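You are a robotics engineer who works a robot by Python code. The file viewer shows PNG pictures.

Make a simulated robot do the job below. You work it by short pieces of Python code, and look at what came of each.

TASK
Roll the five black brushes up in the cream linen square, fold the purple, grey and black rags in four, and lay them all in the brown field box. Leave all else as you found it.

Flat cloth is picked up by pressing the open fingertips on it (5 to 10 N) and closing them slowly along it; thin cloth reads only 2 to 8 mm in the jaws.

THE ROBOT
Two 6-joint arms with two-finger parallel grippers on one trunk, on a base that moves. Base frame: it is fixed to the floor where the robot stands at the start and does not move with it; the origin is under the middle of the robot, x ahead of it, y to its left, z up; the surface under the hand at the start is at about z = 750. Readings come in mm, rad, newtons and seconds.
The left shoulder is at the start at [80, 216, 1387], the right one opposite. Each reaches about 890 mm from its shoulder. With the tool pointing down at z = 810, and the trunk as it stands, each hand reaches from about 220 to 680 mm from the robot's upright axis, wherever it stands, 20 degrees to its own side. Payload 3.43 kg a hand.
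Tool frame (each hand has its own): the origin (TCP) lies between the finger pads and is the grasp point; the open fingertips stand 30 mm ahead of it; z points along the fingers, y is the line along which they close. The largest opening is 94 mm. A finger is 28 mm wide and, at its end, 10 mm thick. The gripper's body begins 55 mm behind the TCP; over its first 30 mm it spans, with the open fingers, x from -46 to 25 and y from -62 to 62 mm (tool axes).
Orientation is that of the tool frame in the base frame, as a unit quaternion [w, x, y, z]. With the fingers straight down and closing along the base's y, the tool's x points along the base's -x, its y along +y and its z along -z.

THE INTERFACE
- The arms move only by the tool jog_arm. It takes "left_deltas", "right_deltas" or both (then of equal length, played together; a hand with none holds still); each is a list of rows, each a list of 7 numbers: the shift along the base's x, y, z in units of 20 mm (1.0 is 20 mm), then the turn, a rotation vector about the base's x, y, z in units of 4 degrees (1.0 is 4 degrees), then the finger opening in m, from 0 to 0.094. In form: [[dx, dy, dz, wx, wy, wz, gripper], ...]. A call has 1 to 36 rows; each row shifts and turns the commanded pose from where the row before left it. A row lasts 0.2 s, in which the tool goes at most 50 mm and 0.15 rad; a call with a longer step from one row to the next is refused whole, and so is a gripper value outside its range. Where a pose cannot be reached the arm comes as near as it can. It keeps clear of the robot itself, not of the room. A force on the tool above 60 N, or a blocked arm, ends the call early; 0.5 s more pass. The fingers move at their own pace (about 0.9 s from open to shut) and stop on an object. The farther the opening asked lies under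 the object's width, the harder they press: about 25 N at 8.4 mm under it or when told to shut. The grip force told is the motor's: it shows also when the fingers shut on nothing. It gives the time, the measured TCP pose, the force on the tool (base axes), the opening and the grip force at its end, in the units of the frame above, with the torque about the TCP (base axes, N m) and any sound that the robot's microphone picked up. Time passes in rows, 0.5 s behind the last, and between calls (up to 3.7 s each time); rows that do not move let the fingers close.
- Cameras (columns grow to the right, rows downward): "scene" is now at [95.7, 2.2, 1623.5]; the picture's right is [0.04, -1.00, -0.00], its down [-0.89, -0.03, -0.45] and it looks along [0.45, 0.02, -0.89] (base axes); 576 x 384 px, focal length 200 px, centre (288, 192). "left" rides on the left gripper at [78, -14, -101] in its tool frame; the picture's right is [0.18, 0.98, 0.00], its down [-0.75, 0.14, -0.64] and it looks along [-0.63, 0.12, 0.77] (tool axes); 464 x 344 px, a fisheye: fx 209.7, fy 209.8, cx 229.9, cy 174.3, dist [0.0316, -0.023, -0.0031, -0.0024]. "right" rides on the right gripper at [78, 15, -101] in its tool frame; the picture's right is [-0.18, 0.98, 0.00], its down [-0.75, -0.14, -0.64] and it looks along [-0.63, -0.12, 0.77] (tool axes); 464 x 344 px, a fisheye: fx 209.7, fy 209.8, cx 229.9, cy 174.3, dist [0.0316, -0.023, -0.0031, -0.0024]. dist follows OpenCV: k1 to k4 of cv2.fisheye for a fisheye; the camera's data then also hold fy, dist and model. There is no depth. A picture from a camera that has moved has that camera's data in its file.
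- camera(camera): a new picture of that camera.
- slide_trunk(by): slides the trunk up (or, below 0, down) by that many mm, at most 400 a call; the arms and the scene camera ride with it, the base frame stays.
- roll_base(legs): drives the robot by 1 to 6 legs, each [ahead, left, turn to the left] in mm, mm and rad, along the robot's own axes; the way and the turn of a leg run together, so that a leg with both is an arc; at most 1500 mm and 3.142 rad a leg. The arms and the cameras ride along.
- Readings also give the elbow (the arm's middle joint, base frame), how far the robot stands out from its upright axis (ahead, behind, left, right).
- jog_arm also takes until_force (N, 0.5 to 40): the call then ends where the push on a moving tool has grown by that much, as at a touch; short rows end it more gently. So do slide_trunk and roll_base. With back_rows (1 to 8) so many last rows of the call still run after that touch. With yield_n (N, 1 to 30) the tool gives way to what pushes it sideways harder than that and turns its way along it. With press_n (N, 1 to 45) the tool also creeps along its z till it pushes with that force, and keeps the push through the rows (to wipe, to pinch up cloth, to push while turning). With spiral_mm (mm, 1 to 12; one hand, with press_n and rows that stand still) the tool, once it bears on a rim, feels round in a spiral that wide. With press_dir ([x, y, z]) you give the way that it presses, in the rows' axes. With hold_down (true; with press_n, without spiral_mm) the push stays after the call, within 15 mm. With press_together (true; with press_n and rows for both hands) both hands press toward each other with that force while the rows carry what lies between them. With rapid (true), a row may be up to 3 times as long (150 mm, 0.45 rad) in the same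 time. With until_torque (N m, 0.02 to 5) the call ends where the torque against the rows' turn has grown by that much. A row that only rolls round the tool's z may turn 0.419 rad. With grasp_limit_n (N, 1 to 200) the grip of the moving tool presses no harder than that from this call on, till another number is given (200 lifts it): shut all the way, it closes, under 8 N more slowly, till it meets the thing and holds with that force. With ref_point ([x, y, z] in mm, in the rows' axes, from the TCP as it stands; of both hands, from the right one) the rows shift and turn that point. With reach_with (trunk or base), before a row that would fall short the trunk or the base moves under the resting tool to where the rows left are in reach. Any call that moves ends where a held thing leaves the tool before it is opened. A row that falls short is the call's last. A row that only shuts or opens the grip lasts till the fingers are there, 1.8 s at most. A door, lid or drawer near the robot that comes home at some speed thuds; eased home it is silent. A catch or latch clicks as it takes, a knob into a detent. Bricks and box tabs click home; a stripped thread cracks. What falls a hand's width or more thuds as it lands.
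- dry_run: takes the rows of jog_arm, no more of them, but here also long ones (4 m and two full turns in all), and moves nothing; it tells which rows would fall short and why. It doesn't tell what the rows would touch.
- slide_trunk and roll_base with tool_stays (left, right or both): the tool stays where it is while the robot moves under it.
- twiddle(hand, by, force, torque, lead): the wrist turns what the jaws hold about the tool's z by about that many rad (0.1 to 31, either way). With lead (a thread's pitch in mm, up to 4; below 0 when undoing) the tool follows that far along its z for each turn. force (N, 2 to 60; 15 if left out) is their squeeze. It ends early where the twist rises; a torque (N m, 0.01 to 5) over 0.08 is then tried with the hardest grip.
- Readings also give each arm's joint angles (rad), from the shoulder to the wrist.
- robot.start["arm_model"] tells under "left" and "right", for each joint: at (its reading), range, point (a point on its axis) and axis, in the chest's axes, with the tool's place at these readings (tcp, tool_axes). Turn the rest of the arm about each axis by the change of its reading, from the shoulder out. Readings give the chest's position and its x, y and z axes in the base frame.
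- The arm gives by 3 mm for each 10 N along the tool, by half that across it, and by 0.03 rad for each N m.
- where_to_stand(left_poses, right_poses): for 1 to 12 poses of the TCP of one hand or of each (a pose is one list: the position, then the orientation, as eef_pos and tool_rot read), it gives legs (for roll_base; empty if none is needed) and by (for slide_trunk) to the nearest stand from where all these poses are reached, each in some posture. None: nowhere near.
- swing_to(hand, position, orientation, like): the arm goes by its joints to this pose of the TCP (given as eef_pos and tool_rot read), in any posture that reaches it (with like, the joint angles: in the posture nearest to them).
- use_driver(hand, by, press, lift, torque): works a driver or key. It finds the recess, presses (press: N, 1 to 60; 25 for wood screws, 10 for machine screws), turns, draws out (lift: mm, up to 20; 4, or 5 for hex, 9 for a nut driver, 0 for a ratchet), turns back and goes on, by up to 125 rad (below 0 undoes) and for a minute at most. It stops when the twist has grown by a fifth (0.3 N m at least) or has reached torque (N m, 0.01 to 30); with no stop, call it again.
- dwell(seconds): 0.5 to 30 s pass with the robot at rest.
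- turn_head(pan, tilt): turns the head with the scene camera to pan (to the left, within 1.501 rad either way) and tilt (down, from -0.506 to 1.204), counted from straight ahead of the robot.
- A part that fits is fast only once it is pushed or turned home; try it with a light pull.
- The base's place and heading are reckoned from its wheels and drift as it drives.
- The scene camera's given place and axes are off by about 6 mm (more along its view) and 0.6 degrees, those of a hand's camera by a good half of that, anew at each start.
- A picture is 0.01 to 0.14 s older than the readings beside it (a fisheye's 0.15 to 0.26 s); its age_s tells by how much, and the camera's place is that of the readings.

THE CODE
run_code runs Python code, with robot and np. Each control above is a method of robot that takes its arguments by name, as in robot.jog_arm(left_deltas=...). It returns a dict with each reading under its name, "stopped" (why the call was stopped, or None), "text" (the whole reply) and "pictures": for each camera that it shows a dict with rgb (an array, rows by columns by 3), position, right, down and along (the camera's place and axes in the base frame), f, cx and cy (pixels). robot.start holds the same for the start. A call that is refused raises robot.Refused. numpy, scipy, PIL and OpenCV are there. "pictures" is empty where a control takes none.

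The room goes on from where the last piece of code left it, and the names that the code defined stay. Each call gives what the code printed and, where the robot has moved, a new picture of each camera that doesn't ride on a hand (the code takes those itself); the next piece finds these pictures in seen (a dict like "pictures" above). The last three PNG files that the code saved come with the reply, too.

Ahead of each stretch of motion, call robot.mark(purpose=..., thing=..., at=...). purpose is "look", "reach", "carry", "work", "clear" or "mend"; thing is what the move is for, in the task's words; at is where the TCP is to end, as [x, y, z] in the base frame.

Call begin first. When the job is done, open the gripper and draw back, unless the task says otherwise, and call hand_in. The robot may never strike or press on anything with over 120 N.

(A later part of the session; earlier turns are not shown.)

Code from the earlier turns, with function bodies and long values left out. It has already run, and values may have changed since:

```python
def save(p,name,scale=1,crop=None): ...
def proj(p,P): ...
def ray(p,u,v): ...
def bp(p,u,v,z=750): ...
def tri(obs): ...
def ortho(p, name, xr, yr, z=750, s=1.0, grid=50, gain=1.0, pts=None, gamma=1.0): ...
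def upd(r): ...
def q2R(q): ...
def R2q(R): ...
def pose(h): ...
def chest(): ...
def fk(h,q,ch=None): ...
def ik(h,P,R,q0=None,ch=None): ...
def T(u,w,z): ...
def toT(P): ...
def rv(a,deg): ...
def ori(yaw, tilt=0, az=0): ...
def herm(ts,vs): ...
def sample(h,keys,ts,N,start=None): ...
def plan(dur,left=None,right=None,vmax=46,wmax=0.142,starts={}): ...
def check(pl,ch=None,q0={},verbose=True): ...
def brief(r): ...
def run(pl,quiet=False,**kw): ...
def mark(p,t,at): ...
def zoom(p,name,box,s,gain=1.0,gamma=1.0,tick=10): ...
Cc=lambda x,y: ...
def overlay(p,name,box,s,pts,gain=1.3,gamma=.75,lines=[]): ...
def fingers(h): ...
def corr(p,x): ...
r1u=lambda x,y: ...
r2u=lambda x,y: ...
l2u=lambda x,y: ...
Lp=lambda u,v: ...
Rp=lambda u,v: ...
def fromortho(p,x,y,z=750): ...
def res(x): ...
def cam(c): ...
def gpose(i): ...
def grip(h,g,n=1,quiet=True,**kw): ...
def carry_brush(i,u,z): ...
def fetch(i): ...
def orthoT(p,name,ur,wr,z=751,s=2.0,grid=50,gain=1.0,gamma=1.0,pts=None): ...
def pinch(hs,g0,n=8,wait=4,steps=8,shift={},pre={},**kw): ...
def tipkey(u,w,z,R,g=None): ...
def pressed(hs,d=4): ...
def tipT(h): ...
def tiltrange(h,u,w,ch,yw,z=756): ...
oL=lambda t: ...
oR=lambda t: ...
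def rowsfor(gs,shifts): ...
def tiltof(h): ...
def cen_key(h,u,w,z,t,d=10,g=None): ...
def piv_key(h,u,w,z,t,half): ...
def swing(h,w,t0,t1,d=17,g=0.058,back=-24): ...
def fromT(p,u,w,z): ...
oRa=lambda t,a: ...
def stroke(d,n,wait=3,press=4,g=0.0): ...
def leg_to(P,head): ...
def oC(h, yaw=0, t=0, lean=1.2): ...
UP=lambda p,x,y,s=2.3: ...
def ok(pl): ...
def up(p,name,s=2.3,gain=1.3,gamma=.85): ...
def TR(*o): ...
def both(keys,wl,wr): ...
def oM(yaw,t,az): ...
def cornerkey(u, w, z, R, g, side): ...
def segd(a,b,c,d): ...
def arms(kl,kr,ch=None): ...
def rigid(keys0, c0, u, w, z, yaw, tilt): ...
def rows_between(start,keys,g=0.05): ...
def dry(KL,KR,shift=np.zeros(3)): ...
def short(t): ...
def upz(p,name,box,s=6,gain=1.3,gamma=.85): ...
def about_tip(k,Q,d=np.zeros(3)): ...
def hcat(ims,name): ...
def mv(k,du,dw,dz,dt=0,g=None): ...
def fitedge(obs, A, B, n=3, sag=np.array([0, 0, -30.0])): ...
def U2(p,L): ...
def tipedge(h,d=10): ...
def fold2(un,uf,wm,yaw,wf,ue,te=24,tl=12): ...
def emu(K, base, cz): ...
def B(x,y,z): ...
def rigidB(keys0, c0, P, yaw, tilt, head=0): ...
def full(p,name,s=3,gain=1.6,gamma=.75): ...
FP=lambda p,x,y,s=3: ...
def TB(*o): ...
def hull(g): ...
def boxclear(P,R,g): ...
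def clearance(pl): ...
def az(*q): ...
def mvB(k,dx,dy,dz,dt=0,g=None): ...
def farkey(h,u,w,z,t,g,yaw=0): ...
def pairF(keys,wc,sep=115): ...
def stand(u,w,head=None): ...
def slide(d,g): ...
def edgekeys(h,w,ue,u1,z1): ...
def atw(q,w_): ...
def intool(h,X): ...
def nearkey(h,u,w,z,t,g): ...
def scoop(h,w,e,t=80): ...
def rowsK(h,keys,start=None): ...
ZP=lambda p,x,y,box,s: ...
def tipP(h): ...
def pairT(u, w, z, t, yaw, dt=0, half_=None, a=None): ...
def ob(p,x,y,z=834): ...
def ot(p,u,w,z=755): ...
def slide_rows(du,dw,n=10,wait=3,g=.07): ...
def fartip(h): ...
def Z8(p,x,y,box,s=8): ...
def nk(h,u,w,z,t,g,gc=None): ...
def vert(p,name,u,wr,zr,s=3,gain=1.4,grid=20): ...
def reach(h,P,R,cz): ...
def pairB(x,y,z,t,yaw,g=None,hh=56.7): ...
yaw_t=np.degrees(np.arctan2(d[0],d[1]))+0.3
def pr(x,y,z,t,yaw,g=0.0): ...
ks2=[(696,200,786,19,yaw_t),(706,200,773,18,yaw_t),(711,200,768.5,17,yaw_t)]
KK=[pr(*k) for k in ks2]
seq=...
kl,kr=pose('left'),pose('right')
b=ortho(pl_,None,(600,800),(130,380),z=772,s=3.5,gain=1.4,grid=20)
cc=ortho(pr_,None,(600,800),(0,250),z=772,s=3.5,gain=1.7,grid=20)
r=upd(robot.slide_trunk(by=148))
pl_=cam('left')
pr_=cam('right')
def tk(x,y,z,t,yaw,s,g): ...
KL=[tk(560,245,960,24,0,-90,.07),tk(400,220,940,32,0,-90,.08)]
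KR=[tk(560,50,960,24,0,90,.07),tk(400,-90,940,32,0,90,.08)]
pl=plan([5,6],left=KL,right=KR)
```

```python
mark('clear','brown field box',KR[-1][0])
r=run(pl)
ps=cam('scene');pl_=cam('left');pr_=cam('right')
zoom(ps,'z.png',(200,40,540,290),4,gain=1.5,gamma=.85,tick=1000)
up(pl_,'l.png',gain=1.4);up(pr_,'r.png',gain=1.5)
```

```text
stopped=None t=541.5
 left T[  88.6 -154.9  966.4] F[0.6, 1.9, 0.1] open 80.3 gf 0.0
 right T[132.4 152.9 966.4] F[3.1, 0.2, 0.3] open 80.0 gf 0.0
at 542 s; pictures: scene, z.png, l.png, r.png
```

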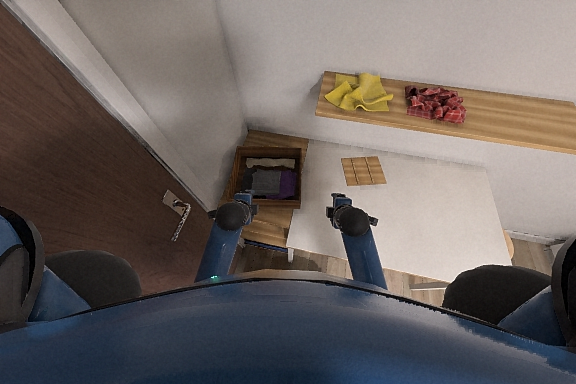

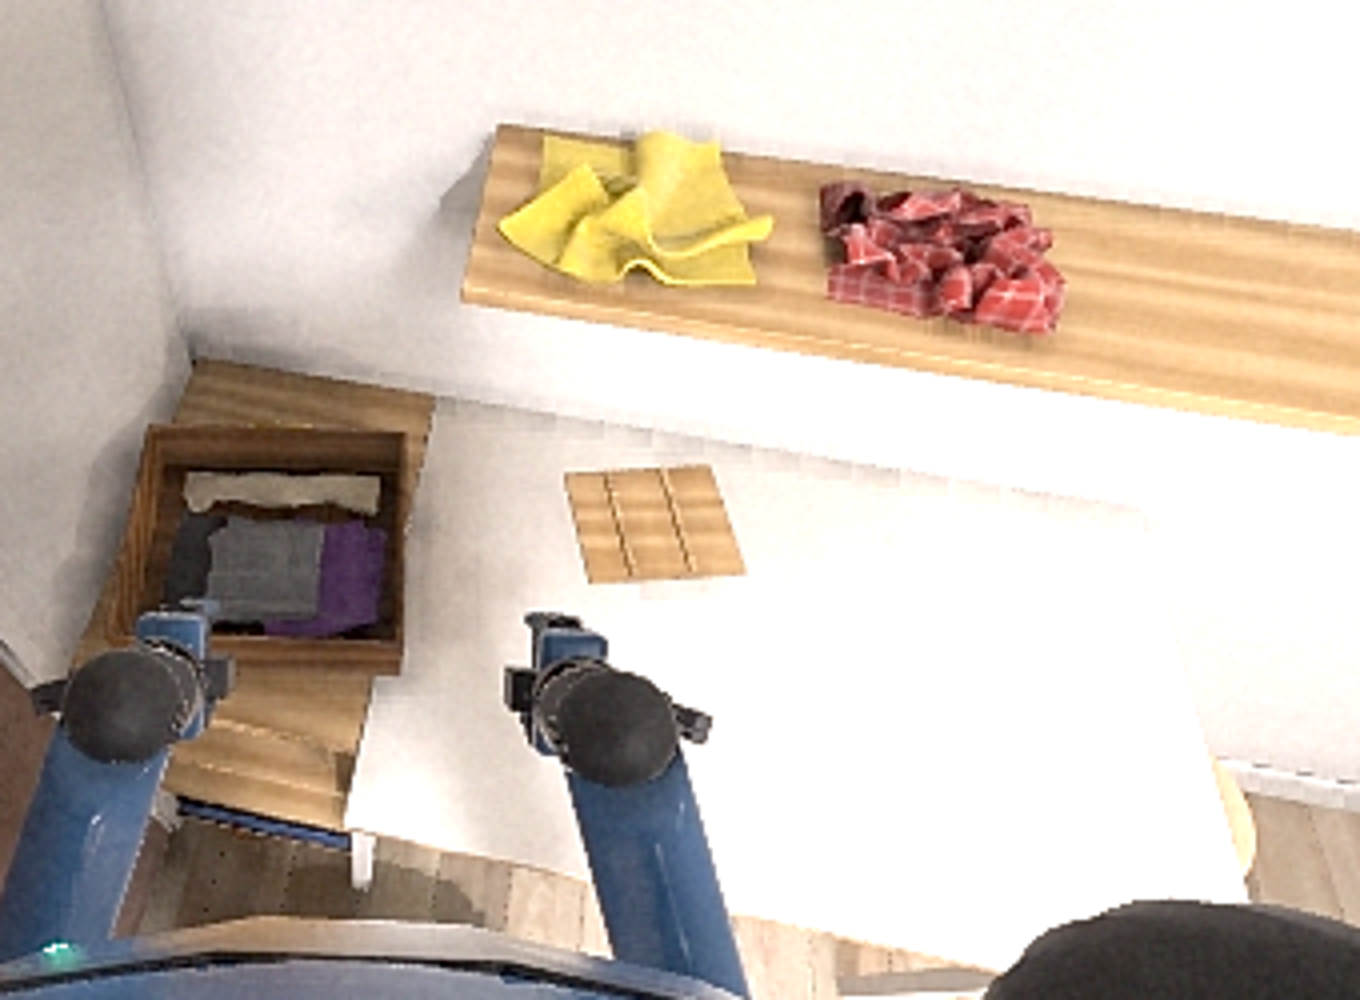

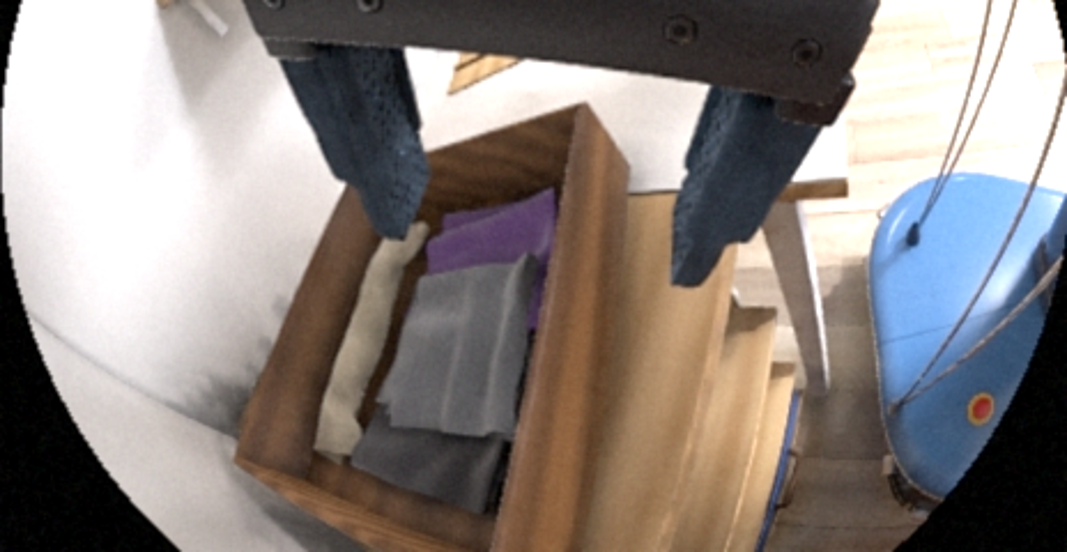

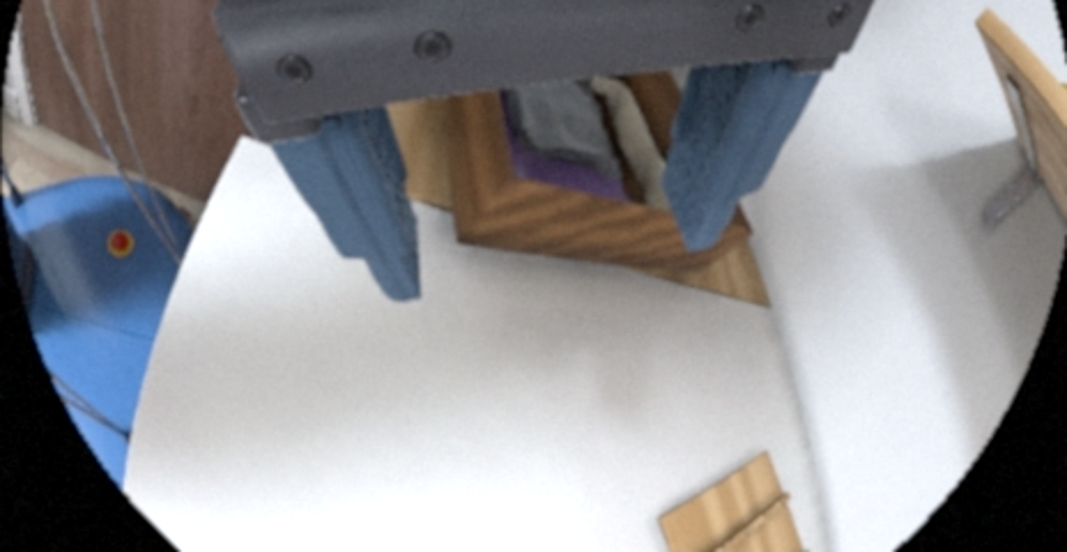

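```python
p0=robot.start['pictures']['scene']
a=ortho(p0,None,(150,850),(-900,420),z=755,s=.7,gain=1.3,grid=100); b=ortho(ps,None,(150,850),(-900,420),z=755,s=.7,gain=1.3,grid=100)
hcat([a,b],'o.png')
a=ortho(p0,None,(400,900),(-700,50),z=1200,s=1.2,gain=1.2,grid=100); b=ortho(ps,None,(400,900),(-700,50),z=1200,s=1.2,gain=1.2,grid=100)
hcat([a,b],'z.png')
```

```text
at 542 s; pictures: o.png, z.png
```

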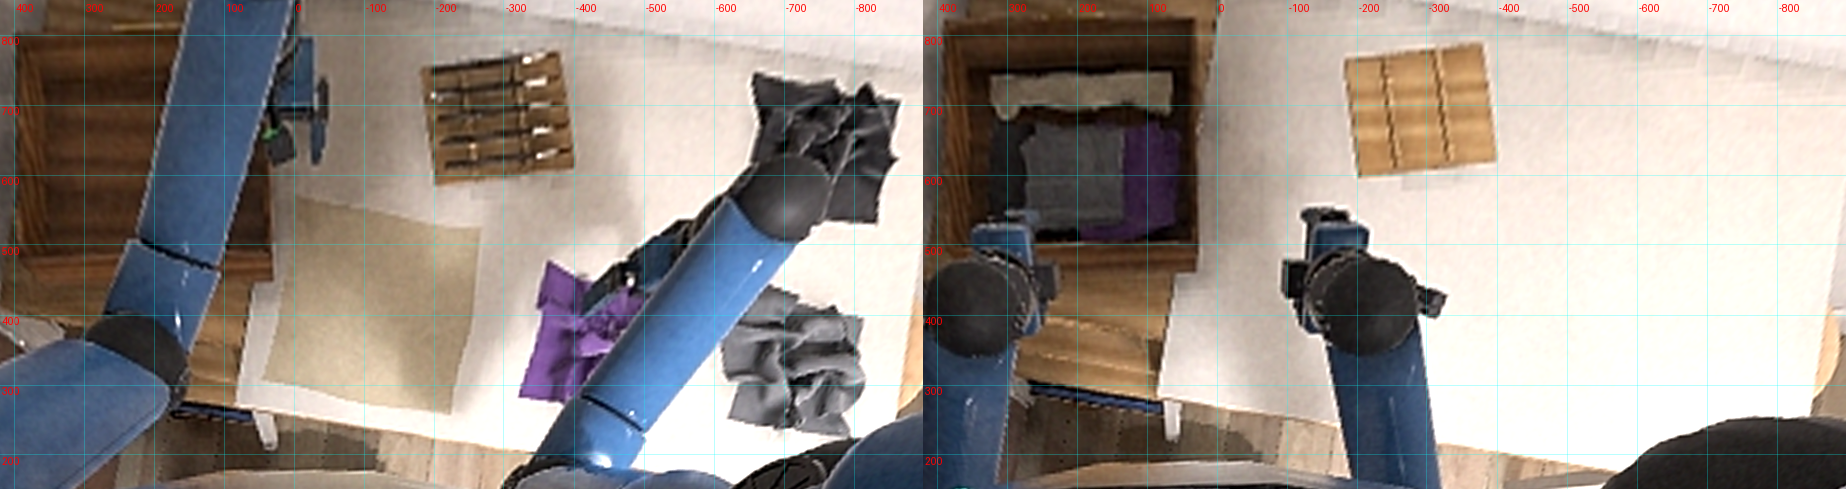

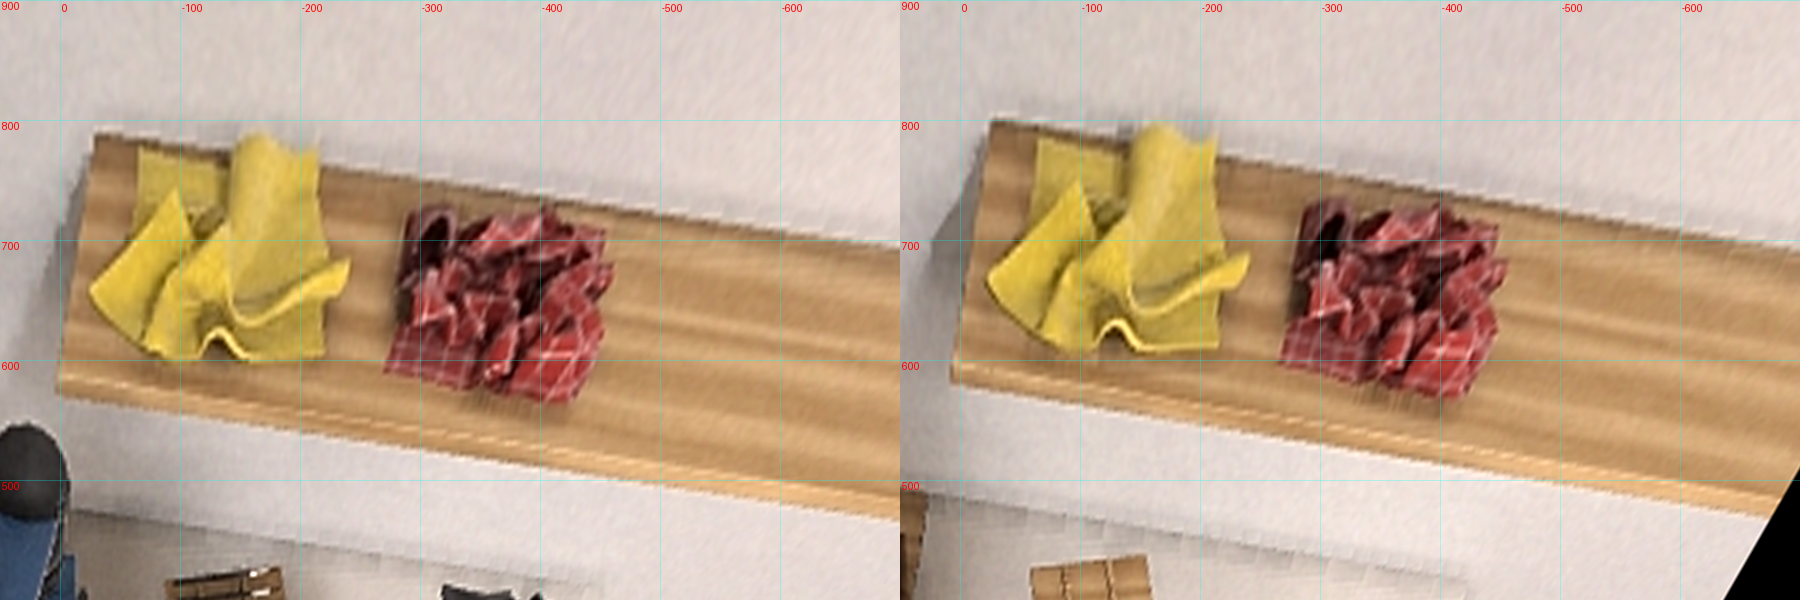

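Request:
hand_in()

```text
Handed in.
```

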